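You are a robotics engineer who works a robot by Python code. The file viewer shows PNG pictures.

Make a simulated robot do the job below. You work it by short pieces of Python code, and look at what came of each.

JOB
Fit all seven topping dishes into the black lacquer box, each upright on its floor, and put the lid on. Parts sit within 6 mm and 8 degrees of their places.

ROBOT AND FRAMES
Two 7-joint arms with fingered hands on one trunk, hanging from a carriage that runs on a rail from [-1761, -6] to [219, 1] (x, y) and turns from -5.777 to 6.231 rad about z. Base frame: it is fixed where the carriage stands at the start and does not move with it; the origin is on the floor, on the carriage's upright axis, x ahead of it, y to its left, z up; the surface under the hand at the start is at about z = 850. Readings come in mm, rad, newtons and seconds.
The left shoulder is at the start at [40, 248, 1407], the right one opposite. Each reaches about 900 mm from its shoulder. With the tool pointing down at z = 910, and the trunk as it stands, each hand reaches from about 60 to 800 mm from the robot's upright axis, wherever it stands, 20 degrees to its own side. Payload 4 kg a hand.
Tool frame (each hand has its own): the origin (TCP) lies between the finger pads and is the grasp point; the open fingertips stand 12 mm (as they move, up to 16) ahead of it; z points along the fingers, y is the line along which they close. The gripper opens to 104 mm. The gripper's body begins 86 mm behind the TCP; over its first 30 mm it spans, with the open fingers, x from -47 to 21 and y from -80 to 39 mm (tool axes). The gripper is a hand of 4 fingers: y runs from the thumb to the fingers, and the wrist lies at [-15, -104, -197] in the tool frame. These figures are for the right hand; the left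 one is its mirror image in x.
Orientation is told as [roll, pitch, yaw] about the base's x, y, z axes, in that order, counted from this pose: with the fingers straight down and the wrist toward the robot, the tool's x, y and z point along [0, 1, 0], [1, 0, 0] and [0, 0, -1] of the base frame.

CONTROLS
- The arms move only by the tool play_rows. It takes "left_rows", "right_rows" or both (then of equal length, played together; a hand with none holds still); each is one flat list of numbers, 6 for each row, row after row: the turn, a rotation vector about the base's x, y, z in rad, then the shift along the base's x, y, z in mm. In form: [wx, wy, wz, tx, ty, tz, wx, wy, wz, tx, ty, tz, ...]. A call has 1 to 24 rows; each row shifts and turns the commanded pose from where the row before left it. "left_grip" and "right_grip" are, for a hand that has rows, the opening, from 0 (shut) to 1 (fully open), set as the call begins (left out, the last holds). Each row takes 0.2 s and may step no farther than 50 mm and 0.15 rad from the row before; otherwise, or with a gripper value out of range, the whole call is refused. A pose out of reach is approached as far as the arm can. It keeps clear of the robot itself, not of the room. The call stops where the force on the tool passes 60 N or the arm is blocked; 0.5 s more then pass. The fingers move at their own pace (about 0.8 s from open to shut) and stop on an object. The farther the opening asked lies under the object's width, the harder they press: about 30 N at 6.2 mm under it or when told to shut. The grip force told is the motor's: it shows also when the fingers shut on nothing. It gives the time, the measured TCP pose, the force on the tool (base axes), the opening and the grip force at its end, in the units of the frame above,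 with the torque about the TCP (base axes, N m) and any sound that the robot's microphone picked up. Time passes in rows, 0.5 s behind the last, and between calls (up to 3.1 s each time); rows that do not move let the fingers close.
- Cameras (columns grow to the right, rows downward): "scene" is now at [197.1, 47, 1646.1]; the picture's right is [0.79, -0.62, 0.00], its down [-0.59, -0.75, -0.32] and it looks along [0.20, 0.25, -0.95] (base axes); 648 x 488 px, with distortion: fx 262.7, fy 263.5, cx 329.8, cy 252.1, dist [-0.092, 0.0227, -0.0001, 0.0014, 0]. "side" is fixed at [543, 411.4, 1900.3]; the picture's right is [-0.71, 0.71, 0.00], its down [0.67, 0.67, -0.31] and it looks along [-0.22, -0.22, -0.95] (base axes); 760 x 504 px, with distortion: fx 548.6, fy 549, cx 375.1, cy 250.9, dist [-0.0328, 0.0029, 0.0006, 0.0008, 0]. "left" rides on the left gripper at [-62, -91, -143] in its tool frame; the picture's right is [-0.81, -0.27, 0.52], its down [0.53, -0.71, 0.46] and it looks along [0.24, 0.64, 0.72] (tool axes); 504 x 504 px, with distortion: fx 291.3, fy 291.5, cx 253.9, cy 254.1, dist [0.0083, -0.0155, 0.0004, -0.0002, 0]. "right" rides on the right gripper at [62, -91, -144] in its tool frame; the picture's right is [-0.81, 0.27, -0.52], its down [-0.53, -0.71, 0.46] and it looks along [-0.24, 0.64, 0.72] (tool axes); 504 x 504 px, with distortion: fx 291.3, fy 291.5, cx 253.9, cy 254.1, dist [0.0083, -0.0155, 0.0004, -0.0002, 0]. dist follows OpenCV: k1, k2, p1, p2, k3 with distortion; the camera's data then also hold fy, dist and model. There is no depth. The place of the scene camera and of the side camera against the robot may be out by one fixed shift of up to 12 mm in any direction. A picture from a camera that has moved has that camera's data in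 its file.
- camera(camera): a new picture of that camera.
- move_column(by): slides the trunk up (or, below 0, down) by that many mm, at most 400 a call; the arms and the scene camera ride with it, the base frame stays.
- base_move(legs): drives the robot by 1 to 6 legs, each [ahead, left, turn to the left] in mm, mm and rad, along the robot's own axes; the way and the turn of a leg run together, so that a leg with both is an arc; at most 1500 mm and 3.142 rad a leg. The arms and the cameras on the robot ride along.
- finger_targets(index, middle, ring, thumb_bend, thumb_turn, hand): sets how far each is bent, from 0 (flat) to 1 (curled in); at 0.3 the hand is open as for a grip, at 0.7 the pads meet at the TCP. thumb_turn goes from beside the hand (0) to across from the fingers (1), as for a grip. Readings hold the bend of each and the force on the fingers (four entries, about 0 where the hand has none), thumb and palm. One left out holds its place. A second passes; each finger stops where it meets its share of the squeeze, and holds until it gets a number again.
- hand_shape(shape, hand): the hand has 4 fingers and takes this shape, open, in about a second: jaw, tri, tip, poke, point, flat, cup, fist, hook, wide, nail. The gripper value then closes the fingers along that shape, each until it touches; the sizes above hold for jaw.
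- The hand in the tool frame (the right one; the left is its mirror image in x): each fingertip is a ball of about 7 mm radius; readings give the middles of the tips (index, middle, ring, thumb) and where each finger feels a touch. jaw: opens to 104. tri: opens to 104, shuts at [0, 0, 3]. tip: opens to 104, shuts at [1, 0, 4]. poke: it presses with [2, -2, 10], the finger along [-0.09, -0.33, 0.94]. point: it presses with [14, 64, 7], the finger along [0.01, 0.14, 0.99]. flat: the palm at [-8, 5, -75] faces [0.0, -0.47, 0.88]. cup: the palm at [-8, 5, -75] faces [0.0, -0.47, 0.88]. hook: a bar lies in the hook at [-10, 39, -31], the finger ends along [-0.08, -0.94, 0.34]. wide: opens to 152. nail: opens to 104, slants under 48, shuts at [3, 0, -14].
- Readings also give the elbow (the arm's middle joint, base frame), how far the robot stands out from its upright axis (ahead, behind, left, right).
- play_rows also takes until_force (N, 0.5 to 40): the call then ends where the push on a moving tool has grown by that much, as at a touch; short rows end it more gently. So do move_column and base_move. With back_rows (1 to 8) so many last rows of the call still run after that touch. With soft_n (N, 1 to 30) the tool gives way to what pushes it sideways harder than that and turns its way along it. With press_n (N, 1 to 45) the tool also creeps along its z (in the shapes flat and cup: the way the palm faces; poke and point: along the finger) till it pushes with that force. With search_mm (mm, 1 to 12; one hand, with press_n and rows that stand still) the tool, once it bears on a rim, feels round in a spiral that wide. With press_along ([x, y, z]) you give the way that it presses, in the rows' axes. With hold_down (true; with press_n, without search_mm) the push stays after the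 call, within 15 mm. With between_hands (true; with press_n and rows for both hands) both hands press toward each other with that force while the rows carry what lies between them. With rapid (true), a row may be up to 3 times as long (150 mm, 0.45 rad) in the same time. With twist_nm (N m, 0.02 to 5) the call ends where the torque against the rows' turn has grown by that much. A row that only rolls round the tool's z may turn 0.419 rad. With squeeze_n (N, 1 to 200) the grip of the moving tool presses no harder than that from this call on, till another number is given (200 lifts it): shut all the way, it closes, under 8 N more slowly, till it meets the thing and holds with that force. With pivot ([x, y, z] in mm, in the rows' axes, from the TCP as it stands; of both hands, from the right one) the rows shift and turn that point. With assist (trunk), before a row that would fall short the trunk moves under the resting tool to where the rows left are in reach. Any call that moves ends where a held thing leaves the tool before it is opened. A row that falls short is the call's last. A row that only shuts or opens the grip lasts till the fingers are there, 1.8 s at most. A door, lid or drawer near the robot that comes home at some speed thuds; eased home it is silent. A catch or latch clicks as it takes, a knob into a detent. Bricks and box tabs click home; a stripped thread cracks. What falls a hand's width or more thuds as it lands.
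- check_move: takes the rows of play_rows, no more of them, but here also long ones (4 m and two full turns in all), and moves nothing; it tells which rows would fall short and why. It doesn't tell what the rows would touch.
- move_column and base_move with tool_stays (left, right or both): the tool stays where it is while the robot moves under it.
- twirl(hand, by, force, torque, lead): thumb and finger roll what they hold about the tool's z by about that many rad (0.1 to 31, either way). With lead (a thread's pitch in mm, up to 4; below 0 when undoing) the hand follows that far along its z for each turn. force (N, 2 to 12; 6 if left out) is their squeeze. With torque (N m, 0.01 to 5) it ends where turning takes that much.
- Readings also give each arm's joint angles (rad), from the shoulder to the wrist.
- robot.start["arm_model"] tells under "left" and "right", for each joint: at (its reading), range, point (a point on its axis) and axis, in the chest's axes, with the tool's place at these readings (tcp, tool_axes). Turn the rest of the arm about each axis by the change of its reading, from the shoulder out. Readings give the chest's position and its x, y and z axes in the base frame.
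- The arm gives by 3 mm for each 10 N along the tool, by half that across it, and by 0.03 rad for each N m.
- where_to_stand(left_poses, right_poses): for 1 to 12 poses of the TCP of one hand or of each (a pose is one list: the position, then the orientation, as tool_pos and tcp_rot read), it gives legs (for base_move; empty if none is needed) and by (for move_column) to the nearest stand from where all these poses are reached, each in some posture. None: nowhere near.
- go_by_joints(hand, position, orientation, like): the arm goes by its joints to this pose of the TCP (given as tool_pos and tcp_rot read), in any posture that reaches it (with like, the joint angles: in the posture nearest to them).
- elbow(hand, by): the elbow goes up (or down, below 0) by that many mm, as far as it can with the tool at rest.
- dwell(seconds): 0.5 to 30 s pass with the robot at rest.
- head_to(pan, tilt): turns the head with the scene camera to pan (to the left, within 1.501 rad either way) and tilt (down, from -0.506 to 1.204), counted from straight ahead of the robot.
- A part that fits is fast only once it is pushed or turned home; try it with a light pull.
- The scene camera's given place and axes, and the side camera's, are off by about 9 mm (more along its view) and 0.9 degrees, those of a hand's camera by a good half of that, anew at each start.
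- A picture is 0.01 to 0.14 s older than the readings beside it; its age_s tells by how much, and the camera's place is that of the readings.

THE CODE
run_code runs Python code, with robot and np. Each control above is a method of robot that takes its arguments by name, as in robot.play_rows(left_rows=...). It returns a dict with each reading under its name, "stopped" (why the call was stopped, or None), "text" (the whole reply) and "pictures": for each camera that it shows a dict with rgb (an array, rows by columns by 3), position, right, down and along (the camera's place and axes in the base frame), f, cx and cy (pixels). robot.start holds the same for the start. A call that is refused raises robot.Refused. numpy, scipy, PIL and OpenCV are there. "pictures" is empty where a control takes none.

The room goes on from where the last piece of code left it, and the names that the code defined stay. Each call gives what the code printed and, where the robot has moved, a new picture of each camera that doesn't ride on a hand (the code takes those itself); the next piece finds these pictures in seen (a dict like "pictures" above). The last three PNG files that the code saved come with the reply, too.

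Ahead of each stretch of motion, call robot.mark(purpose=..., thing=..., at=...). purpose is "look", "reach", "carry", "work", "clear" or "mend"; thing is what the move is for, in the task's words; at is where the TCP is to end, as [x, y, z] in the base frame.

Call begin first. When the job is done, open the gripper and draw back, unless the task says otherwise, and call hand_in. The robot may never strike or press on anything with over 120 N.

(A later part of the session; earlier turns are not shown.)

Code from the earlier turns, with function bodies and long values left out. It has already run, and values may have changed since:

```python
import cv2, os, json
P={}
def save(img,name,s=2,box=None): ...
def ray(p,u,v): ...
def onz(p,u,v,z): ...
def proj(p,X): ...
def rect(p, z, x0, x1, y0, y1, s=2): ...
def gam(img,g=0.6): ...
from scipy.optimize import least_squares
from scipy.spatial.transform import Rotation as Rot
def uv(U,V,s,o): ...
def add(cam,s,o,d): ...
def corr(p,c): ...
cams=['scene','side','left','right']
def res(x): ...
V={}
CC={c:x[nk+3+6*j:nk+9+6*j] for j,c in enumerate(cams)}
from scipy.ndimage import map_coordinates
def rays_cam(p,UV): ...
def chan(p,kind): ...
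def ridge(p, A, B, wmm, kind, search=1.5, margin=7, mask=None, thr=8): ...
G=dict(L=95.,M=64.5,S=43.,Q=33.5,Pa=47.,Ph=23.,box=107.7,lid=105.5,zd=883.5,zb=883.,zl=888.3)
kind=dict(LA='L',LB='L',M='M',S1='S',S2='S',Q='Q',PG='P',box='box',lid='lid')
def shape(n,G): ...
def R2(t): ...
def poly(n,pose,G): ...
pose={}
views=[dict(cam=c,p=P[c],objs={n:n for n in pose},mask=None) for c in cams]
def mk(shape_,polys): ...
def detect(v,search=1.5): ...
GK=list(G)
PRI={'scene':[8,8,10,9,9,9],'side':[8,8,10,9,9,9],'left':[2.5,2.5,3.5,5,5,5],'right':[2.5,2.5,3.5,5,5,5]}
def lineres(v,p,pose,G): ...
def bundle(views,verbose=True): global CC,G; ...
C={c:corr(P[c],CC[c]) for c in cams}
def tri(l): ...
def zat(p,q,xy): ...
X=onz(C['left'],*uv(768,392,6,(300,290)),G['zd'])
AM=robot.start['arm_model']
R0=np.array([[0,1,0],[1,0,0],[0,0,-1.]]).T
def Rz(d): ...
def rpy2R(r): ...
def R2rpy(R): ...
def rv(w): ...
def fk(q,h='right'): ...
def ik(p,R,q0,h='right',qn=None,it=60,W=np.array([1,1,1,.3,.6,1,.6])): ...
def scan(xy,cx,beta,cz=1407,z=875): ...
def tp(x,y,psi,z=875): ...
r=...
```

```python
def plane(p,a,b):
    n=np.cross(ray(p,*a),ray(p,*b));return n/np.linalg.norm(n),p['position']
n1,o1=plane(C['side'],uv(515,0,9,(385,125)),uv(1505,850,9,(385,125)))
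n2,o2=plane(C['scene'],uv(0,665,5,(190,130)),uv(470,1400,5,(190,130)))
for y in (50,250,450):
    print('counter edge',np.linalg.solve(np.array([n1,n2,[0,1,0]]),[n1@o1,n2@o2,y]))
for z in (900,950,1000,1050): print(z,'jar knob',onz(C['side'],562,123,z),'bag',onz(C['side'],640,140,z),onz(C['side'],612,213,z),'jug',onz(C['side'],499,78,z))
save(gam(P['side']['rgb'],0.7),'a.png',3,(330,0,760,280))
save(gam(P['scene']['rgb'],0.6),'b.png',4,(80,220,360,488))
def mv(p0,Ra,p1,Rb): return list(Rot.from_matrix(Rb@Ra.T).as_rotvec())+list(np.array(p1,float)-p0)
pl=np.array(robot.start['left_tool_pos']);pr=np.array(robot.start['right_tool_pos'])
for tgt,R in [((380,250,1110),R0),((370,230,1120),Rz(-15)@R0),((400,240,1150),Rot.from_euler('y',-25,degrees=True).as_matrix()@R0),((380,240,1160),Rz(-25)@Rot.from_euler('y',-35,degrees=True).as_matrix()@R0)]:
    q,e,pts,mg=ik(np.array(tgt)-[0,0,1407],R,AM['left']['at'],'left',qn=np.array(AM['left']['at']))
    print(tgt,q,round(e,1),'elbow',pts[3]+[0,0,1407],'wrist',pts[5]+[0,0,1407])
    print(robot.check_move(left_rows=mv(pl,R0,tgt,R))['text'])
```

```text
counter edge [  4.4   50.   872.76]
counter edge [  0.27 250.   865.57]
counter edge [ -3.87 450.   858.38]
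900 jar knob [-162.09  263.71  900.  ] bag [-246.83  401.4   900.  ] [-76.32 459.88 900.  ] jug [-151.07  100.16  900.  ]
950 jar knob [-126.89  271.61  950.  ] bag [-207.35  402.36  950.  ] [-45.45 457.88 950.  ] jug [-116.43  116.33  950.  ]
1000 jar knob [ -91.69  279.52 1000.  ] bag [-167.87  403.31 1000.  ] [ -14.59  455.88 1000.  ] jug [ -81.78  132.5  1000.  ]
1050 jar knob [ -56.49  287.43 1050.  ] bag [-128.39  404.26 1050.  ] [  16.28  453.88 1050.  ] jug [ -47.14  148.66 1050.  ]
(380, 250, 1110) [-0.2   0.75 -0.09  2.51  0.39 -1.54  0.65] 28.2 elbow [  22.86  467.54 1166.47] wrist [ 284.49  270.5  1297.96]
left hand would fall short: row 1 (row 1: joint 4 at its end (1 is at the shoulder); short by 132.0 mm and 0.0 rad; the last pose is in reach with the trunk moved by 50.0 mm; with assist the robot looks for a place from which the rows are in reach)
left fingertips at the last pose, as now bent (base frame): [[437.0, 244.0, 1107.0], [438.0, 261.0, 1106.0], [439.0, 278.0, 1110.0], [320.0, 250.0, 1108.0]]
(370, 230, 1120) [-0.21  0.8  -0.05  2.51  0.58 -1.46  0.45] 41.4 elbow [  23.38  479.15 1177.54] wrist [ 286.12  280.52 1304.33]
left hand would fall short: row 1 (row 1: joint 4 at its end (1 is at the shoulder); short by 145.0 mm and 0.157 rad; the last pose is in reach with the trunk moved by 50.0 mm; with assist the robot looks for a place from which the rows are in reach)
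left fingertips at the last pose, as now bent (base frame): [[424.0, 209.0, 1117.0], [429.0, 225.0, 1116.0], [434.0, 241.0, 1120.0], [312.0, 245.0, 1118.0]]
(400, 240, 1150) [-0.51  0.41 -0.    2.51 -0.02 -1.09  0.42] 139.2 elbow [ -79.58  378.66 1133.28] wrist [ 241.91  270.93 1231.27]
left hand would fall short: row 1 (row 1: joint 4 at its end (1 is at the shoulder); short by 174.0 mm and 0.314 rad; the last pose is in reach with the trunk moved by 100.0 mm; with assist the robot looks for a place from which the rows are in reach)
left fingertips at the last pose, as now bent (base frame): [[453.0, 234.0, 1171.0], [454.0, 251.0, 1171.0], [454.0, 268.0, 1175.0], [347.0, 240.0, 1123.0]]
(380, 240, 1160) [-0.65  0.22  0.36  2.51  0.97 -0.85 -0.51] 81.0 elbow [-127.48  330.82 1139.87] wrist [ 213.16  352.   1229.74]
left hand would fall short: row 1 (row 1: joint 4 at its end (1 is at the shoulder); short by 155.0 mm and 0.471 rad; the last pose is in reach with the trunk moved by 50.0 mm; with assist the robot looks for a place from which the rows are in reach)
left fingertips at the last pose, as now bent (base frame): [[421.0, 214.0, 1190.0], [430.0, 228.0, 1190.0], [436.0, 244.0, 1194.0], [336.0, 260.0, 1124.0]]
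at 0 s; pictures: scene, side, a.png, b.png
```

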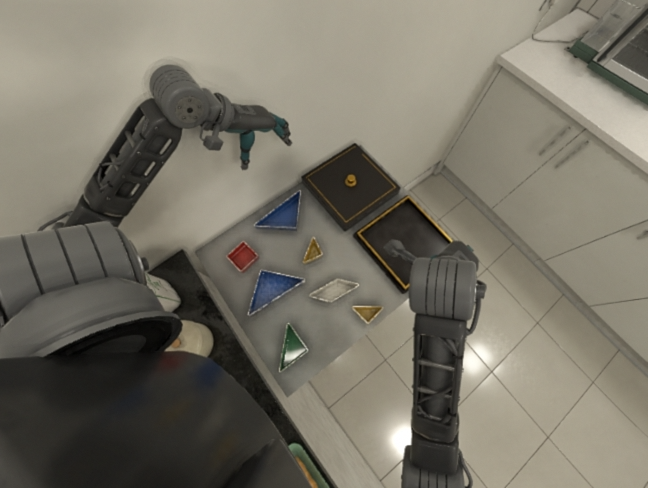

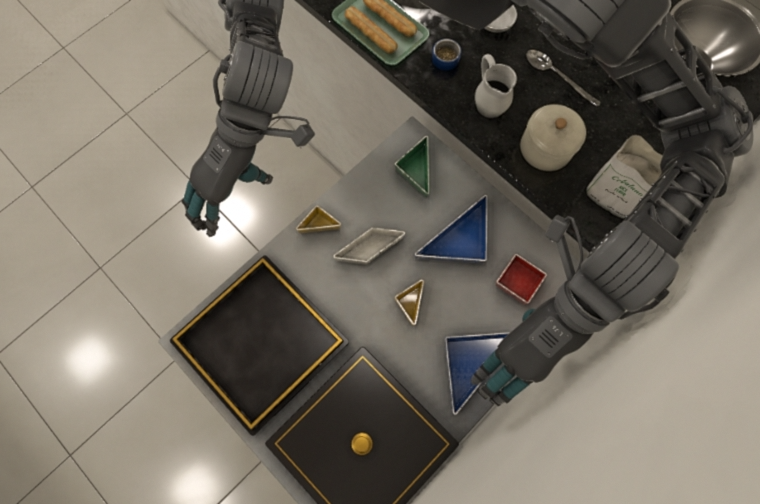

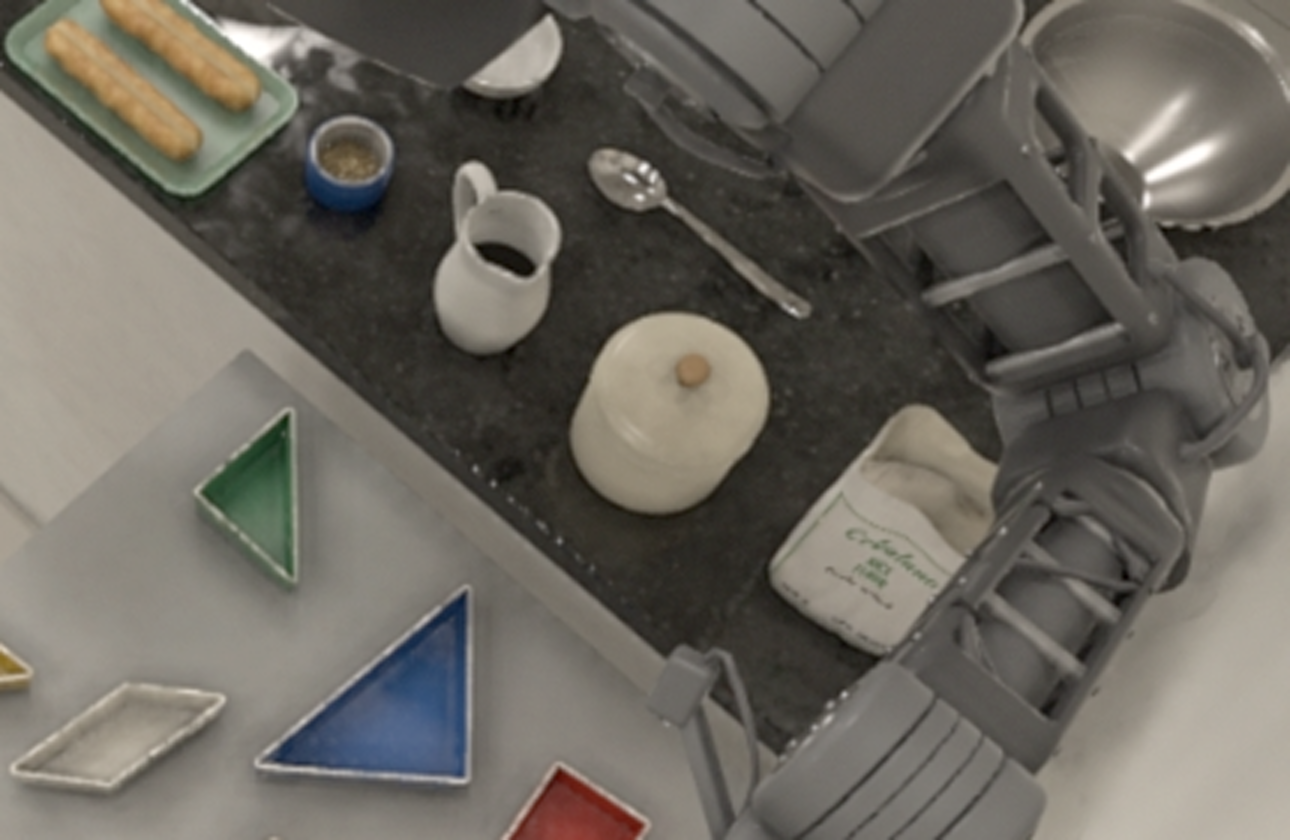

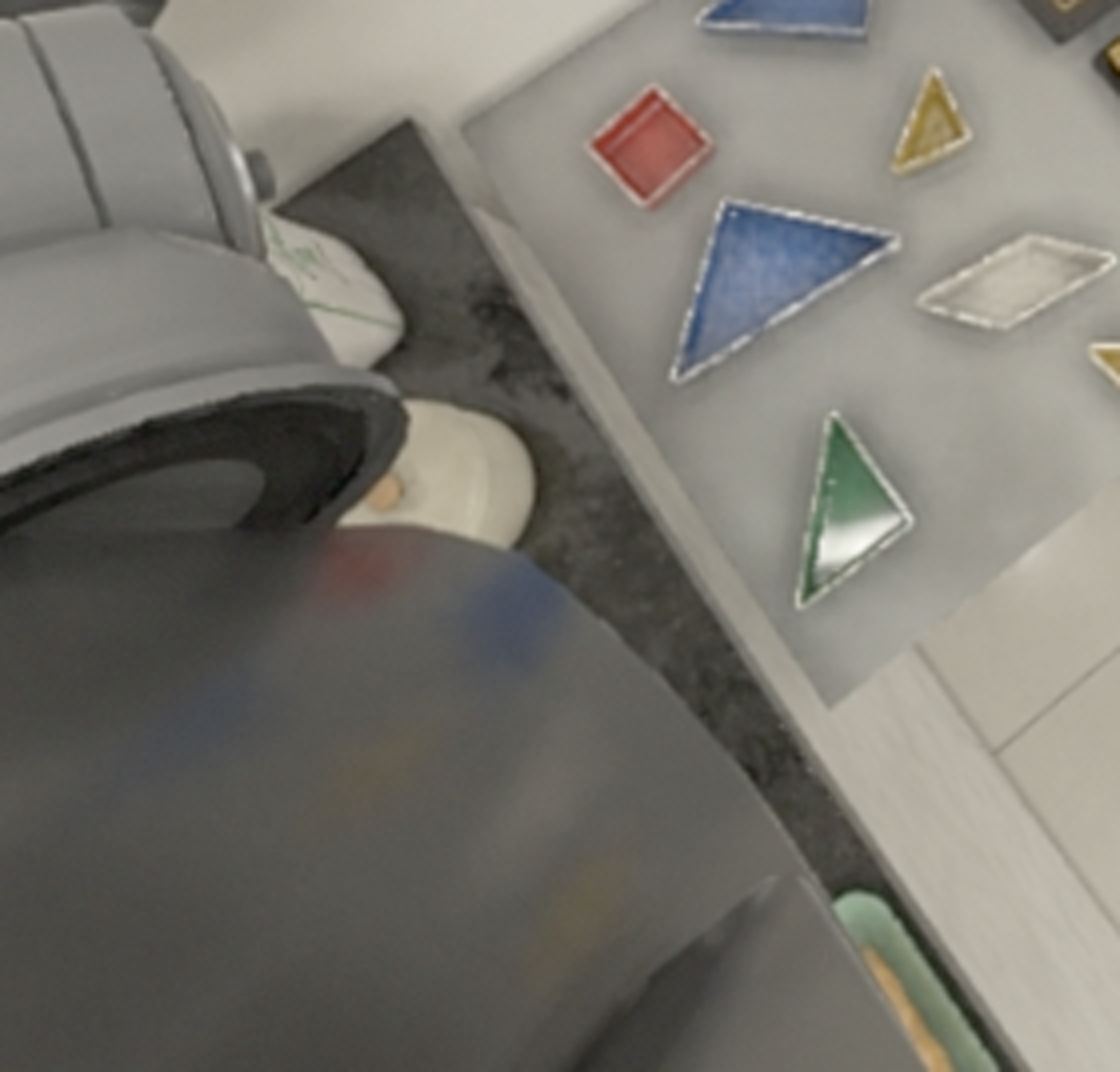

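```python
print('jar knob',tri([(C['side'],(561,123.5)),(C['scene'],uv(384,490,4,(80,220)))]))
for z in (860,880,900): print('counter corner',onz(C['scene'],*uv(411,120,4,(80,220)),z),onz(C['scene'],*uv(275,212,4,(80,220)),z))
print('table corner',onz(C['scene'],*uv(462,128,4,(80,220)),856))
def rows_from(poses):
    r=[]
    for (p0,Ra),(p1,Rb) in zip(poses[:-1],poses[1:]): r+=mv(np.array(p0,float),Ra,p1,Rb)
    return [float(v) for v in r]
def ease(n):
    t=np.linspace(0,1,n+1);return 0.5*t+0.5*(1-np.cos(np.pi*t))/2
N=10
sh=np.array([40,248.3,1407]);wl=np.array([15,-104,-197.])
w0=pl+R0@wl-sh;w1=np.array([348,300,1365])-sh
LP=[]
for t in ease(N):
    d=w0*(1-t)+w1*t;d*=(np.linalg.norm(w0)*(1-t)+np.linalg.norm(w1)*t)/np.linalg.norm(d)
    R=Rz(-55*t)@R0;LP.append((sh+d-R@wl,R))
print(LP[-1][0],Rz(70)@LP[-1][0])
q=np.array(AM['left']['at'])
for p,R in LP[2::2]:
    q,e,pts,mg=ik(p-[0,0,1407],R,q,'left',qn=q.copy(),it=20);print(q,round(e,1),'elbow',pts[3]+[0,0,1407],'wrist',pts[5]+[0,0,1407])
lrows=rows_from(LP)
print(robot.check_move(left_rows=lrows)['text'])
# the right arm from the turned stand
for beta in (60,65,70):
  print(beta)
  q=np.array(AM['right']['at'])
  for n,(x,y,psi) in dict(LB=(133,320,131),LBp=(545,190,45),LA=(358,425,139),LAp=(613,190,135),M=(97,129,135),Mp=(632,103,135),S2=(320,60,187),S2p=(553,78,45),Q=(138,455,99),Qp=(603,128,45),S1=(316,316,123),S1p=(630,156,0),PG=(306,192,83),PGp=(682,200,0),lid=(567,420,60)).items():
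    Rc=Rz(beta);q,e,pts,mg=ik(Rc.T@(np.array([x,y,875])-[0,0,1407]),Rc.T@Rz(psi)@R0,q,it=50)
    print('  ',n,q,round(e,1),round(mg,2),'elbow',Rc@pts[3]+[0,0,1407])
```

```text
jar knob (array([-89.44, 278.64, 999.34]), [np.float64(0.28), np.float64(0.23)])
counter corner [ -3.34 567.01 860.  ] [-129.3   566.57  860.  ]
counter corner [  1.96 553.99 880.  ] [-120.74  553.56  880.  ]
counter corner [  7.26 540.97 900.  ] [-112.18  540.55  900.  ]
table corner [ 26.7  537.29 856.  ]
[ 395.36  206.2  1168.  ] [ -58.55  442.05 1168.  ]
[-0.55  0.71  0.76  2.35  1.06 -1.4  -0.05] 0.0 elbow [ -63.09  475.13 1196.91] wrist [ 258.    473.43 1343.4 ]
[-0.46  0.84  0.58  2.35  1.12 -1.36 -0.06] 0.0 elbow [ -27.14  500.36 1211.61] wrist [ 291.9   433.7  1346.99]
[-0.28  1.01  0.32  2.35  1.2  -1.28 -0.06] 0.0 elbow [  22.33  528.36 1241.25] wrist [ 322.85  381.02 1353.25]
[ 0.01  1.1  -0.02  2.36  1.27 -1.25 -0.08] 0.0 elbow [  72.12  537.27 1259.76] wrist [ 340.89  331.79 1360.24]
[ 0.22  1.09 -0.24  2.36  1.3  -1.26 -0.11] 0.0 elbow [ 103.44  532.57 1260.77] wrist [ 347.76  300.27 1365.22]
every row is in reach
left fingertips at the last pose, as now bent (base frame): [[423.0, 155.0, 1165.0], [437.0, 164.0, 1164.0], [452.0, 173.0, 1168.0], [361.0, 254.0, 1166.0]]
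60
   LB [ 0.22  0.39 -1.    1.76  0.57 -0.93 -0.31] 0.0 0.75 elbow [ 361.22  -67.17 1107.3 ]
   LBp [-0.3   0.5  -0.03  1.84  0.16 -0.92  0.53] 0.0 0.67 elbow [ 342.23 -214.16 1125.55]
   LA [ 0.53  0.3  -0.65  1.12  1.13 -1.11 -1.15] 0.0 0.7 elbow [ 392.43   27.17 1146.51]
   LAp [ 0.26  0.74 -0.24  1.09  1.47 -1.32 -1.65] 0.0 0.69 elbow [ 466.38 -117.54 1179.1 ]
   M [-0.23  0.69 -1.    2.16  0.29 -0.82 -0.25] 0.0 0.35 elbow [ 372.88 -222.07 1143.05]
   Mp [ 0.04  0.87 -0.11  1.15  1.59 -1.33 -1.75] 0.0 0.68 elbow [ 467.09 -177.27 1195.6 ]
   S2 [-0.09  1.08 -0.72  1.98  1.43 -1.17 -1.73] 0.0 0.53 elbow [ 478.74 -220.44 1234.64]
   S2p [ 0.15  1.45 -1.16  1.96  2.86  0.66 -1.29] 63.8 0.0 elbow [ 522.23 -230.04 1343.66]
   Q [ 0.16 -0.11 -0.68  1.42  2.86  0.95 -3.  ] 126.9 0.0 elbow [ 225.67    3.07 1094.62]
   Qp [ 0.51  1.37 -1.38  1.81  2.86  0.6  -1.49] 158.1 0.0 elbow [ 530.65 -201.44 1327.46]
   S1 [ 1.55  0.49 -2.57  1.71  2.49  0.18 -0.95] 27.2 0.0 elbow [ 500.62   96.82 1375.54]
   S1p [-0.04 -0.01  0.37  1.67  2.72  1.14 -2.38] 0.0 0.14 elbow [ 250.16  -79.56 1081.55]
   PG [ 0.54  1.06 -1.6   2.12  2.86  0.83 -1.82] 71.4 0.0 elbow [ 514.34 -140.83 1247.  ]
   PGp [ 0.2  -0.02  0.46  1.43  2.64  1.07 -2.45] 0.0 0.22 elbow [ 287.39  -14.75 1094.09]
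   lid [ 0.38  0.07  0.04  1.17  2.86  0.88 -3.  ] 152.7 0.0 elbow [ 328.31   26.75 1117.13]
65
   LB [ 0.16  0.45 -0.95  1.82  0.54 -0.91 -0.24] 0.0 0.69 elbow [ 377.87  -58.44 1110.92]
   LBp [-0.42  0.46  0.1   1.89  0.16 -0.9   0.52] 0.0 0.63 elbow [ 338.75 -211.73 1130.58]
   LA [ 0.45  0.41 -0.62  1.24  1.15 -1.08 -1.09] 0.0 0.81 elbow [ 410.55   24.24 1143.98]
   LAp [ 0.08  0.81 -0.11  1.17  1.53 -1.29 -1.64] 0.0 0.72 elbow [ 473.93 -122.16 1184.37]
   M [-0.3   0.72 -0.97  2.19  0.21 -0.79 -0.16] 0.0 0.33 elbow [ 392.58 -205.39 1152.32]
   Mp [-0.16  0.89  0.06  1.21  1.63 -1.3  -1.76] 0.0 0.7 elbow [ 470.62 -177.64 1201.88]
   S2 [-0.23  1.17 -0.65  2.03  1.47 -1.05 -1.73] 0.0 0.49 elbow [ 502.31 -199.5  1260.92]
   S2p [-0.16  1.53 -0.95  1.99  2.86  0.67 -1.08] 10.7 0.0 elbow [ 539.82 -194.71 1366.64]
   Q [ 0.12 -0.07 -0.62  1.49  2.86  0.97 -3.  ] 120.7 0.0 elbow [ 232.72    4.69 1089.55]
   Qp [ 0.29  1.46 -1.24  1.84  2.86  0.58 -1.31] 108.3 0.0 elbow [ 543.16 -178.08 1347.46]
   S1 [ 1.55  0.61 -2.57  1.78  2.59  0.22 -1.09] 28.7 0.0 elbow [ 514.5   107.11 1374.57]
   S1p [-0.11  0.01  0.45  1.73  2.76  1.14 -2.37] 0.0 0.1 elbow [ 252.81  -82.83 1081.54]
   PG [ 0.36  1.12 -1.46  2.16  2.86  0.84 -1.77] 40.1 0.0 elbow [ 521.74 -130.06 1251.47]
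   PGp [ 0.13  0.    0.55  1.5   2.68  1.08 -2.46] 0.0 0.18 elbow [ 285.82  -12.95 1088.86]
   lid [ 0.29  0.12  0.11  1.29  2.86  0.91 -3.  ] 167.4 0.0 elbow [ 330.46   23.54 1107.17]
70
   LB [ 0.1   0.52 -0.9   1.88  0.5  -0.89 -0.18] 0.0 0.64 elbow [ 394.44  -48.28 1116.3 ]
   LBp [-0.51  0.38  0.25  1.93  0.17 -0.88  0.46] 0.0 0.58 elbow [ 323.84 -204.33 1131.88]
   LA [ 0.37  0.52 -0.57  1.33  1.18 -1.05 -1.04] 0.0 0.92 elbow [ 428.11   23.12 1145.31]
   LAp [-0.11  0.84  0.06  1.23  1.56 -1.27 -1.64] 0.0 0.74 elbow [ 477.37 -123.02 1189.18]
   M [-0.37  0.75 -0.93  2.21  0.13 -0.75 -0.05] 0.0 0.3 elbow [ 411.34 -186.37 1162.24]
   Mp [-0.36  0.87  0.26  1.26  1.65 -1.3  -1.77] 0.0 0.71 elbow [ 469.98 -174.37 1206.03]
   S2 [-0.35  1.28 -0.62  2.06  1.53 -0.89 -1.73] 0.0 0.45 elbow [ 528.86 -165.46 1293.64]
   S2p [-0.25  1.61 -0.99  2.01  2.76  0.72 -0.83] 0.0 0.11 elbow [ 557.06 -146.32 1389.3 ]
   Q [ 0.07 -0.03 -0.55  1.56  2.86  0.98 -3.  ] 116.5 0.0 elbow [ 240.16    6.64 1085.62]
   Qp [-0.13  1.54 -0.93  1.86  2.86  0.58 -1.08] 50.0 0.0 elbow [ 555.86 -144.87 1370.42]
   S1 [ 1.53  0.75 -2.57  1.84  2.66  0.25 -1.2 ] 21.5 0.0 elbow [ 527.78  114.37 1371.45]
   S1p [-0.33  0.36  0.28  1.78  2.86  1.23 -1.99] 60.4 0.0 elbow [ 337.66 -155.28 1113.11]
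   PG [ 0.17  1.18 -1.31  2.19  2.86  0.85 -1.7 ] 5.7 0.0 elbow [ 529.98 -114.15 1259.68]
   PGp [ 0.07  0.01  0.64  1.56  2.73  1.09 -2.47] 0.0 0.14 elbow [ 284.13  -10.71 1085.25]
   lid [ 0.2   0.16  0.19  1.39  2.86  0.93 -3.  ] 182.6 0.0 elbow [ 332.52   21.09 1100.  ]
at 0 s; pictures: scene, side
```

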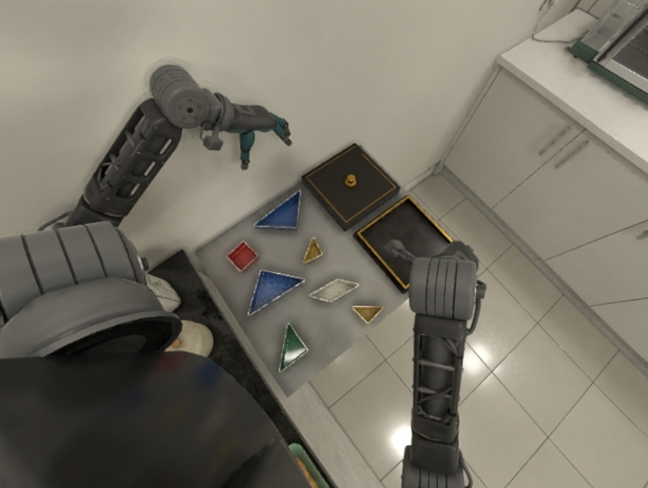

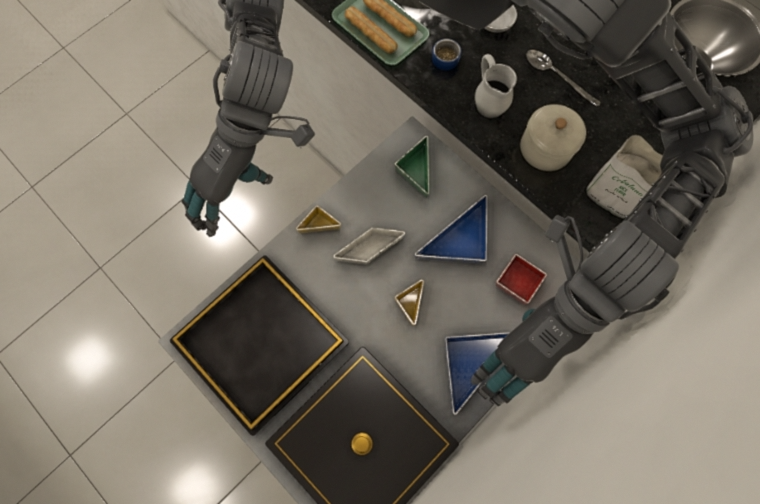

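```python
from scipy.optimize import minimize
ql0=np.array(AM['left']['at']);BETA=65
def lpts(q):
    p,R,pts,ax=fk(q,'left')
    X=np.array([pts[3],pts[5],p+R@[28,62,0],p+R@[-6,62,3],p+R@[0,-62,2],p+R@[-62,-91,-143],p+R@[25,25,-90]])+[0,0,1407]
    return X,np.array([65,55,15,15,15,30,30]),p+[0,0,1407],R
def cost(q):
    X,r,p,R=lpts(q);W=X@Rz(BETA).T
    c=np.sum((q-ql0)**2*[1,1,.7,1,.3,.3,.2])
    c+=np.sum(np.maximum(0,np.hypot(X[:,0],X[:,1])+r-490)**2)*.002
    c+=np.sum(np.maximum(0,1075-(X[:,2]-r))**2)*.002
    c+=np.sum(np.maximum(0,W[:,0]+r+15)**2)*.002
    c+=max(0,290-X[0,1])**2*.002
    return c
rg=np.array(AM['left']['range'])
S=minimize(cost,ql0,bounds=[(a+.22,b-.2) for a,b in rg]);qpark=S.x
X,r,ppark,Rpark=lpts(qpark);print(qpark,S.fun,ppark,R2rpy(Rpark));print(np.c_[X,np.hypot(X[:,0],X[:,1])+r,X@Rz(BETA).T])
for t in np.linspace(0,1,6):
    X,r,p,R=lpts(ql0*(1-t)+qpark*t);print(round(t,1),X[:,1]+r,p)
print(robot.check_move(left_rows=mv(pl,R0,ppark,Rpark))['text'])
```

```text
[-0.93  0.44 -0.87  2.31  1.06 -1.79  0.11] 2.3505859019852546 [-214.89   21.29 1148.85] [-1.74  0.22 -1.82]
[[-191.42  366.53 1210.32  478.5  -413.09  -18.58 1210.32]
 [  -0.81   81.74 1125.93  136.74  -74.42   33.81 1125.93]
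 [-232.98  -30.17 1108.19  249.92  -71.12 -223.9  1108.19]
 [-232.32  -38.12 1141.37  250.42  -63.63 -226.66 1141.37]
 [-201.65   80.24 1162.89  232.03 -157.94 -148.85 1162.89]
 [ -48.3    61.19 1205.7   107.95  -75.87  -17.92 1205.7 ]
 [-136.85  -15.09 1104.83  167.68  -44.16 -130.41 1104.83]]
0.0 [531.9  549.7  522.81 488.81 494.79 447.75 534.79] [ 337.7  479.8 1144.3]
0.2 [514.47 488.54 391.29 358.05 389.76 377.06 427.17] [ 267.33  362.24 1030.31]
0.4 [494.67 406.5  251.64 221.92 284.24 296.17 303.7 ] [155.11 241.26 973.34]
0.6 [473.46 312.83 125.62 101.76 193.01 214.95 182.53] [ 23.05 134.94 979.73]
0.8 [452.01 218.91  32.31  15.97 127.74 143.57  81.45] [-106.43   58.37 1043.55]
1.0 [431.53 136.74 -15.17 -23.12  95.24  91.19  14.91] [-214.89   21.29 1148.85]
left hand would fall short: row 1 (row 1: joint 4 at its end (1 is at the shoulder); short by 576.0 mm and 1.745 rad; another posture of the arm reaches the last pose; with assist the robot looks for a place from which the rows are in reach)
left fingertips at the last pose, as now bent (base frame): [[-232.0, -35.0, 1142.0], [-235.0, -31.0, 1125.0], [-233.0, -28.0, 1108.0], [-203.0, 77.0, 1162.0]]
at 0 s; pictures: scene, side
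```

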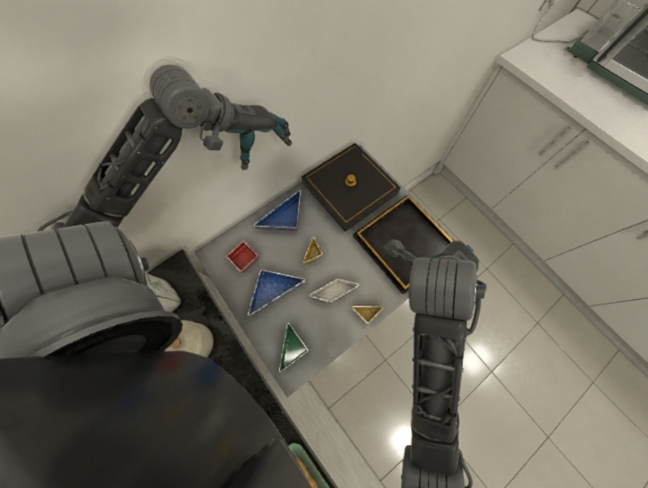

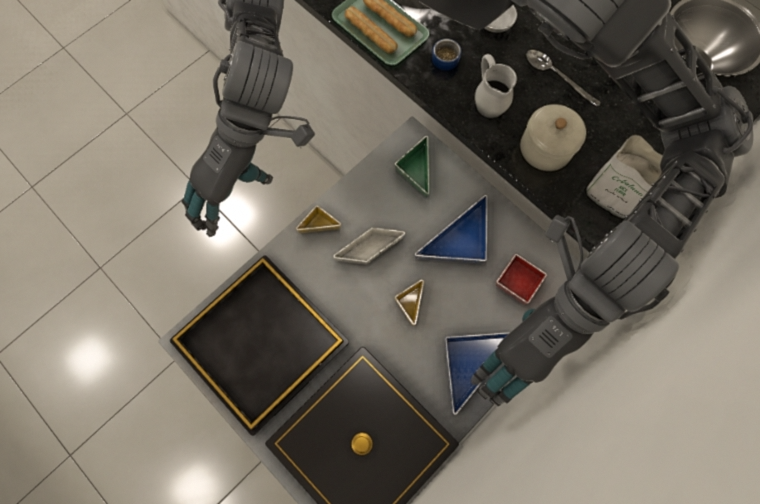

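```python
def cost2(q):
    X,r,p,R=lpts(q)
    return cost(q)+max(0,270-X[1,1])**2*.002+max(0,230-p[0])**2*.002
for q0 in (ql0,[-0.8,0.2,0.3,2.3,0.3,-0.8,0],[-0.9,0.2,0.3,2.3,1.4,-1.0,-1.]):
    S=minimize(cost2,q0,bounds=[(a+.2,b-.17) for a,b in rg]);qpark=S.x
    X,r,ppark,Rpark=lpts(qpark);print(qpark,S.fun,ppark,R2rpy(Rpark));print(np.c_[X,np.hypot(X[:,0],X[:,1])+r,X@Rz(BETA).T])
    for t in np.linspace(0,1,5):
        X,r,p,R=lpts(ql0*(1-t)+qpark*t);print(round(t,2),X[:,1]+r,p)
```

```text
[-0.86  0.3   0.43  2.34  1.84 -1.24 -0.09] 0.5166523521402494 [ 229.98  186.66 1116.44] [-1.28  0.   -0.25]
[[-172.91  357.21 1185.59  461.86 -396.81   -5.75 1185.59]
 [ 176.53  399.45 1159.71  491.72 -287.42  328.8  1159.71]
 [ 291.95  179.3  1089.35  357.61  -39.11  340.37 1089.35]
 [ 288.97  166.94 1121.02  348.72  -29.17  332.44 1121.02]
 [ 169.42  200.06 1116.14  277.15 -109.71  238.09 1116.14]
 [ 171.49  324.2  1217.61  396.76 -221.35  292.43 1217.61]
 [ 277.2   271.02 1118.45  417.67 -128.48  365.76 1118.45]]
0.0 [531.9  549.7  522.81 488.81 494.79 447.75 534.79] [ 337.7  479.8 1144.3]
0.25 [507.3  535.17 431.81 398.62 418.44 419.81 474.19] [ 310.61  397.11 1098.91]
0.5 [480.64 514.1  341.11 312.09 342.01 394.18 411.47] [ 279.93  315.86 1081.36]
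0.75 [452.18 486.96 259.51 237.67 272.26 372.17 352.21] [ 251.63  243.64 1089.13]
1.0 [422.21 454.45 194.3  181.94 215.06 354.2  301.02] [ 229.98  186.66 1116.44]
[-0.76  0.3   0.39  2.34  1.6  -0.89 -0.08] 0.4874838594996059 [ 326.9   214.92 1104.23] [-1.08 -0.15  0.06]
[[-151.15  354.25 1165.22  450.14 -384.93   12.73 1165.22]
 [ 200.16  388.04 1167.29  491.62 -267.09  345.4  1167.29]
 [ 390.97  232.29 1089.36  469.77  -45.29  452.51 1089.36]
 [ 387.8   213.33 1117.57  457.6   -29.46  441.62 1117.57]
 [ 266.01  209.25 1093.78  353.45  -77.22  329.52 1093.78]
 [ 212.25  304.49 1211.04  401.17 -186.26  321.05 1211.04]
 [ 342.58  307.24 1128.33  490.17 -133.67  440.33 1128.33]]
0.0 [531.9  549.7  522.81 488.81 494.79 447.75 534.79] [ 337.7  479.8 1144.3]
0.25 [506.71 533.3  444.58 411.01 425.62 419.41 481.97] [ 335.99  406.84 1107.2 ]
0.5 [479.35 509.63 368.67 337.87 353.49 390.07 429.16] [ 331.74  334.52 1089.91]
0.75 [450.09 479.25 301.48 275.67 284.57 361.36 380.15] [ 328.    269.   1090.42]
1.0 [419.25 443.04 247.29 228.33 224.25 334.49 337.24] [ 326.9   214.92 1104.23]
[-0.76  0.3   0.39  2.34  1.6  -0.89 -0.08] 0.4874838558472265 [ 326.9   214.92 1104.22] [-1.08 -0.15  0.06]
[[-151.15  354.25 1165.22  450.14 -384.93   12.73 1165.22]
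 [ 200.16  388.04 1167.29  491.62 -267.09  345.4  1167.29]
 [ 390.97  232.29 1089.36  469.77  -45.3   452.51 1089.36]
 [ 387.8   213.33 1117.56  457.6   -29.46  441.62 1117.56]
 [ 266.02  209.25 1093.77  353.46  -77.23  329.53 1093.77]
 [ 212.25  304.48 1211.03  401.16 -186.26  321.05 1211.03]
 [ 342.58  307.24 1128.33  490.17 -133.68  440.33 1128.33]]
0.0 [531.9  549.7  522.81 488.81 494.79 447.75 534.79] [ 337.7  479.8 1144.3]
0.25 [506.71 533.3  444.58 411.01 425.62 419.41 481.97] [ 335.99  406.84 1107.2 ]
0.5 [479.35 509.63 368.67 337.87 353.49 390.07 429.16] [ 331.74  334.52 1089.9 ]
0.75 [450.09 479.25 301.48 275.67 284.58 361.36 380.15] [ 328.    269.   1090.41]
1.0 [419.25 443.04 247.29 228.33 224.25 334.48 337.24] [ 326.9   214.92 1104.22]
at 0 s; pictures: none, as the robot has not moved
```

```python
qpark=np.array([-0.84,0.30,0.42,2.33,1.78,-1.15,-0.09])
X,r,ppark,Rpark=lpts(qpark);print(ppark,R2rpy(Rpark))
ST=dict(robot.start)
def upd(r,show=True):
    ST.update({k:v for k,v in r.items() if k!='pictures'})
    if show:
        print('t',r.get('time_s'),'stopped',r.get('stopped'),'| pos',ST['right_tool_pos'],'rpy',np.degrees(ST['right_tcp_rot']),'F',ST['right_ft_force'],'T',ST['right_wrist_torque'],'w',ST['right_gripper_width'],'gf',ST['right_finger_force'])
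    return r
robot.mark(purpose='clear',thing='left arm, away from the wall so that the trunk can turn to the dishes',at=ppark.round(0).tolist())
r=upd(robot.go_by_joints(hand='left',position=ppark.tolist(),orientation=R2rpy(Rpark).tolist(),like=qpark.tolist()))
print(r['text'])
robot.mark(purpose='reach',thing='large blue topping dish',at=[133,320,1000])
r=upd(robot.hand_shape(shape='tri',hand='right'))
print(r['text'])
save(robot.camera(camera='right')['pictures']['right']['rgb'],'right.png',2)
```

```text
[ 253.39  193.94 1104.68] [-1.23 -0.01 -0.16]
t 1.7 stopped None | pos [458.6, 43.4, 1119.9] rpy [ 0.    0.06 -0.06] F [0.8, -0.3, 0.5] T [0.02, 0.0, 0.02] w 103.4 gf 0.0
time_s: 1.7
left_tool_pos: [253.2, 194.0, 1105.2]
left_tcp_rot: [-1.23, -0.01, -0.16]
left_ft_force: [-0.4, 0.3, -0.4]
left_wrist_torque: [-0.01, -0.02, 0.01]
left_gripper_width: 103.6
left_finger_force: 0.1
left_shape: jaw
left_bend: [0.3, 0.3, 0.3, 0.3, 0.97]
left_finger forces: [0.0, 0.1, 0.0, 0.0, 0.0, 0.1]
left_fingertips: [[-5.8, 57.4, 2.6], [11.2, 58.3, 3.9], [28.8, 59.5, -0.2], [0.1, -59.1, 1.8]]
left_joint angles: [-0.84, 0.3, 0.419, 2.33, 1.784, -1.15, -0.089]
left_elbow: [-167.6, 355.3, 1178.2]
right_tool_pos: [458.6, 43.4, 1119.9]
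right_tcp_rot: [0.0, 0.001, -0.001]
right_ft_force: [0.8, -0.3, 0.5]
right_wrist_torque: [0.02, 0.0, 0.02]
right_gripper_width: 103.4
right_finger_force: 0.0
right_shape: jaw
right_bend: [0.3, 0.3, 0.3, 0.3, 0.97]
right_finger forces: [0.0, 0.0, 0.0, 0.0, 0.2, 0.0]
right_fingertips: [[6.1, 58.2, 3.9], [-11.1, 58.9, 4.2], [-27.8, 58.8, 0.2], [-0.1, -58.9, 2.2]]
right_joint angles: [0.449, -0.009, -0.845, 1.963, -0.159, -1.836, 0.792]
right_elbow: [198.2, -223.4, 1123.8]
trunk travel left (down, up): [-529.0, 234.0]
robot x, y, heading: [0.7, -5.7, 0.006]
stands out: [534.0, 237.0, 459.0, 317.0]
chest position: [0.3, -0.7, 1406.4]
chest axes: [[1.0, 0.0, 0.0001], [0.0, 1.0, 0.0], [-0.0001, 0.0, 1.0]]
head pan, tilt: [0.902, 1.25]
t 2.6 stopped None | pos [458.5, 43.2, 1119.8] rpy [ 0.    0.06 -0.06] F [0.4, 0.3, 0.0] T [-0.01, -0.01, -0.02] w 102.0 gf 0.2
time_s: 2.6
left_tool_pos: [253.1, 194.3, 1105.0]
left_tcp_rot: [-1.23, -0.01, -0.162]
left_ft_force: [-0.8, 0.0, -0.3]
left_wrist_torque: [0.02, 0.0, -0.03]
left_gripper_width: 103.6
left_finger_force: 0.1
left_shape: jaw
left_bend: [0.3, 0.3, 0.3, 0.3, 0.97]
left_finger forces: [0.1, 0.1, 0.0, 0.0, 0.0, 0.0]
left_fingertips: [[-5.8, 57.4, 2.6], [11.2, 58.3, 3.9], [28.8, 59.5, -0.2], [0.1, -59.1, 1.8]]
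left_joint angles: [-0.84, 0.302, 0.421, 2.33, 1.784, -1.15, -0.089]
left_elbow: [-168.1, 357.4, 1182.3]
right_tool_pos: [458.5, 43.2, 1119.8]
right_tcp_rot: [0.0, 0.001, -0.001]
right_ft_force: [0.4, 0.3, 0.0]
right_wrist_torque: [-0.01, -0.01, -0.02]
right_gripper_width: 102.0
right_finger_force: 0.2
right_shape: tri
right_bend: [0.31, 0.3, 0.93, 0.3, 0.97]
right_finger forces: [0.1, 0.0, 0.0, 0.1, 0.1, 0.1]
right_fingertips: [[8.5, 58.0, 2.6], [-9.2, 58.4, 3.7], [-25.5, -7.9, -51.3], [-0.1, -58.9, 2.2]]
right_joint angles: [0.449, -0.009, -0.845, 1.963, -0.159, -1.836, 0.792]
right_elbow: [198.2, -223.4, 1123.8]
trunk travel left (down, up): [-529.0, 234.0]
robot x, y, heading: [0.7, -5.7, 0.006]
stands out: [534.0, 237.0, 459.0, 317.0]
chest position: [0.2, -0.7, 1406.4]
chest axes: [[1.0, 0.0, 0.0], [0.0, 1.0, 0.0], [0.0, 0.0, 1.0]]
head pan, tilt: [0.902, 1.25]
at 3 s; pictures: scene, side, right.png
```

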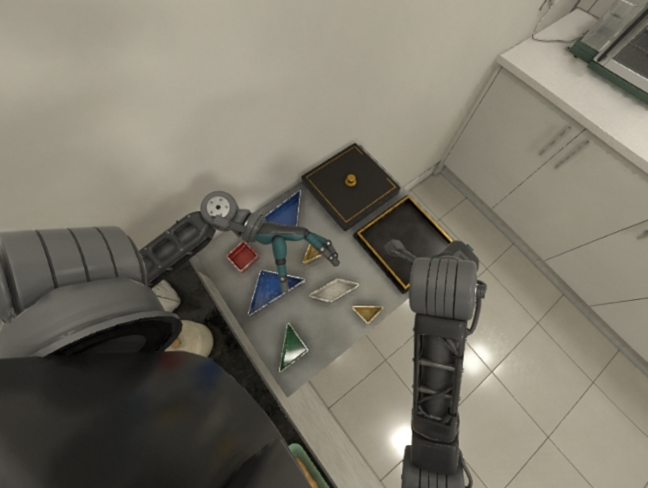

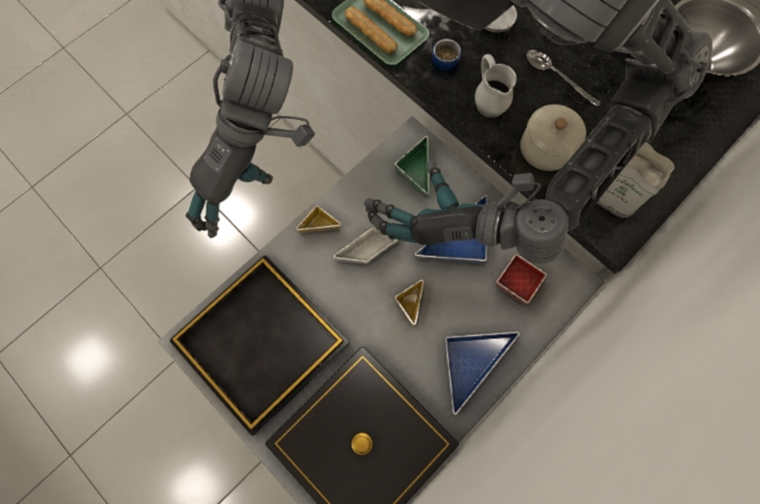

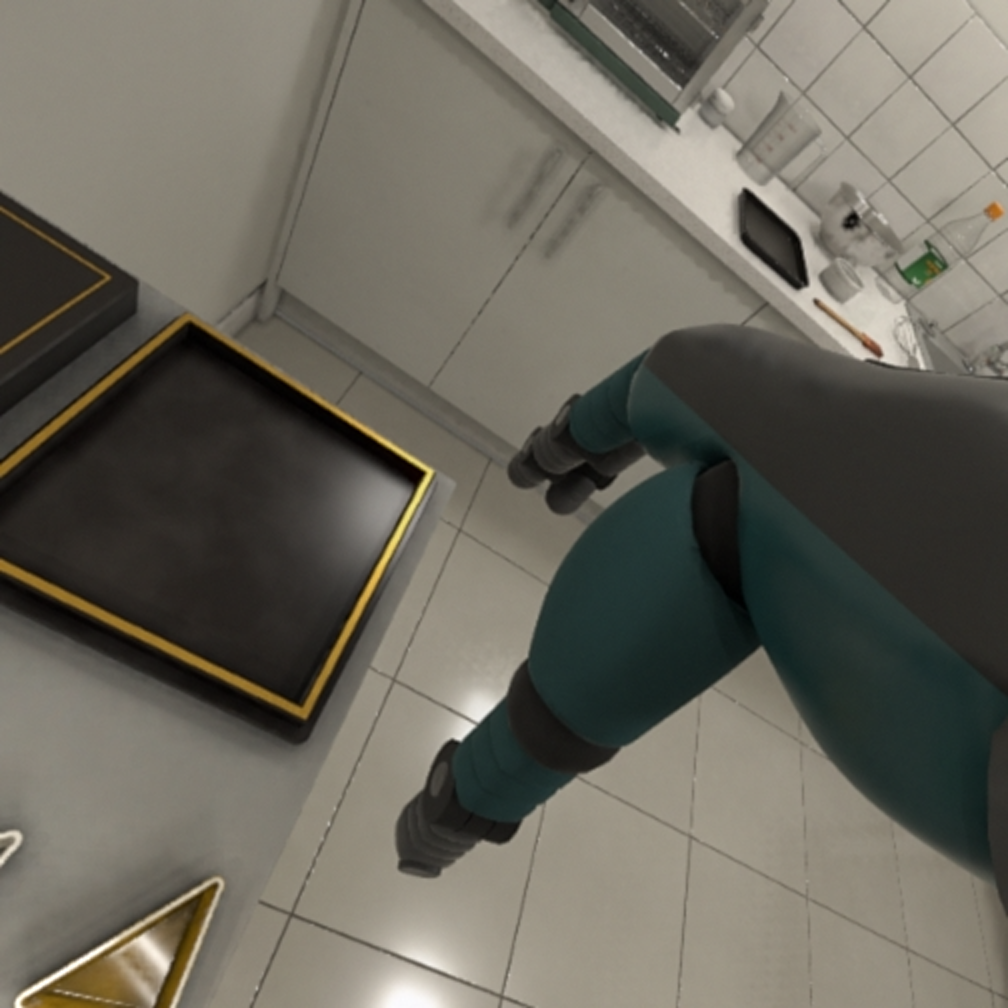

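```python
from scipy.spatial.transform import Slerp
from scipy.interpolate import PchipInterpolator
def cur(): return np.array(ST['right_tool_pos'],float),rpy2R(ST['right_tcp_rot'])
def Rt(psi,pitch=0,roll=0): return Rz(psi)@Rot.from_euler('xy',[roll,pitch],degrees=True).as_matrix()@R0
def path(wps,step=42,astep=0.135,start=None,nmin=1,soft=True):
    # smooth path through waypoints [(p,R),...]
    W=[start or cur()]+[(np.array(p,float),R) for p,R in wps]
    d=[max(np.linalg.norm(b[0]-a[0])/step,np.linalg.norm(Rot.from_matrix(b[1]@a[1].T).as_rotvec())/astep,0.6) for a,b in zip(W[:-1],W[1:])]
    s=np.r_[0,np.cumsum(d)]
    fp=PchipInterpolator(s,np.array([w[0] for w in W]));fr=Slerp(s,Rot.from_matrix([w[1] for w in W]))
    # resample by effort
    u=np.linspace(0,s[-1],400);pp=fp(u);rr=fr(u)
    e=np.maximum(np.linalg.norm(np.diff(pp,axis=0),axis=1)/step,(rr[1:]*rr[:-1].inv()).magnitude()/astep)+1e-9
    E=np.r_[0,np.cumsum(e)]
    n=max(nmin,int(np.ceil(E[-1]+(1 if soft and E[-1]>1.5 else 0))))
    w=np.ones(n)
    if soft and n>2: w[0]=w[-1]=0.5
    t=np.interp(np.r_[0,np.cumsum(w)]/w.sum()*E[-1],E,u).clip(0,s[-1])
    return [(fp(k),fr(k).as_matrix()) for k in t]
def go(wps,grip=None,step=42,astep=0.135,nmin=1,check=True,hold=0,**kw):
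    rows=rows_from(path(wps,step,astep,nmin=nmin))+[0.]*6*hold
    assert len(rows)<=144,len(rows)//6
    if check:
        t=robot.check_move(right_rows=rows)['text']
        if 'every row is in reach' not in t: raise RuntimeError(t)
    if grip is not None: kw['right_grip']=grip
    return upd(robot.play_rows(right_rows=rows,**kw))
def snap(c='right'):
    r=robot.camera(camera=c);upd(r,False);return r['pictures'][c]
robot.mark(purpose='reach',thing='large blue topping dish',at=[346,15,1010])
r=go([((346,15,1010),Rt(66))],grip=0.25)
print(ST['right_fingertips'],ST['right_joint angles'],ST['right_elbow'],ST['left_elbow'],ST['stands out'],ST['chest position'])
pR1=snap();pL1=snap('left');pS1=snap('side')
save(pR1['rgb'],'right.png',2);save(pL1['rgb'],'left.png',2)
```

```text
t 5.0 stopped None | pos [346.0, 17.1, 1010.9] rpy [-0.17  0.   66.  ] F [-1.5, -0.2, 0.2] T [0.01, 0.01, -0.02] w 25.0 gf 0.0
[[9.1, 19.6, 4.3], [-8.3, 20.3, 3.9], [-25.4, -7.6, -53.9], [0.3, -21.5, 3.2]] [0.363, 0.545, -0.993, 2.145, 0.618, -1.185, -0.002] [159.9, -396.1, 1141.7] [-169.2, 354.5, 1179.5] [399.0, 237.0, 459.0, 471.0] [0.0, -1.1, 1409.3]
at 5 s; pictures: scene, side, right.png, left.png
```

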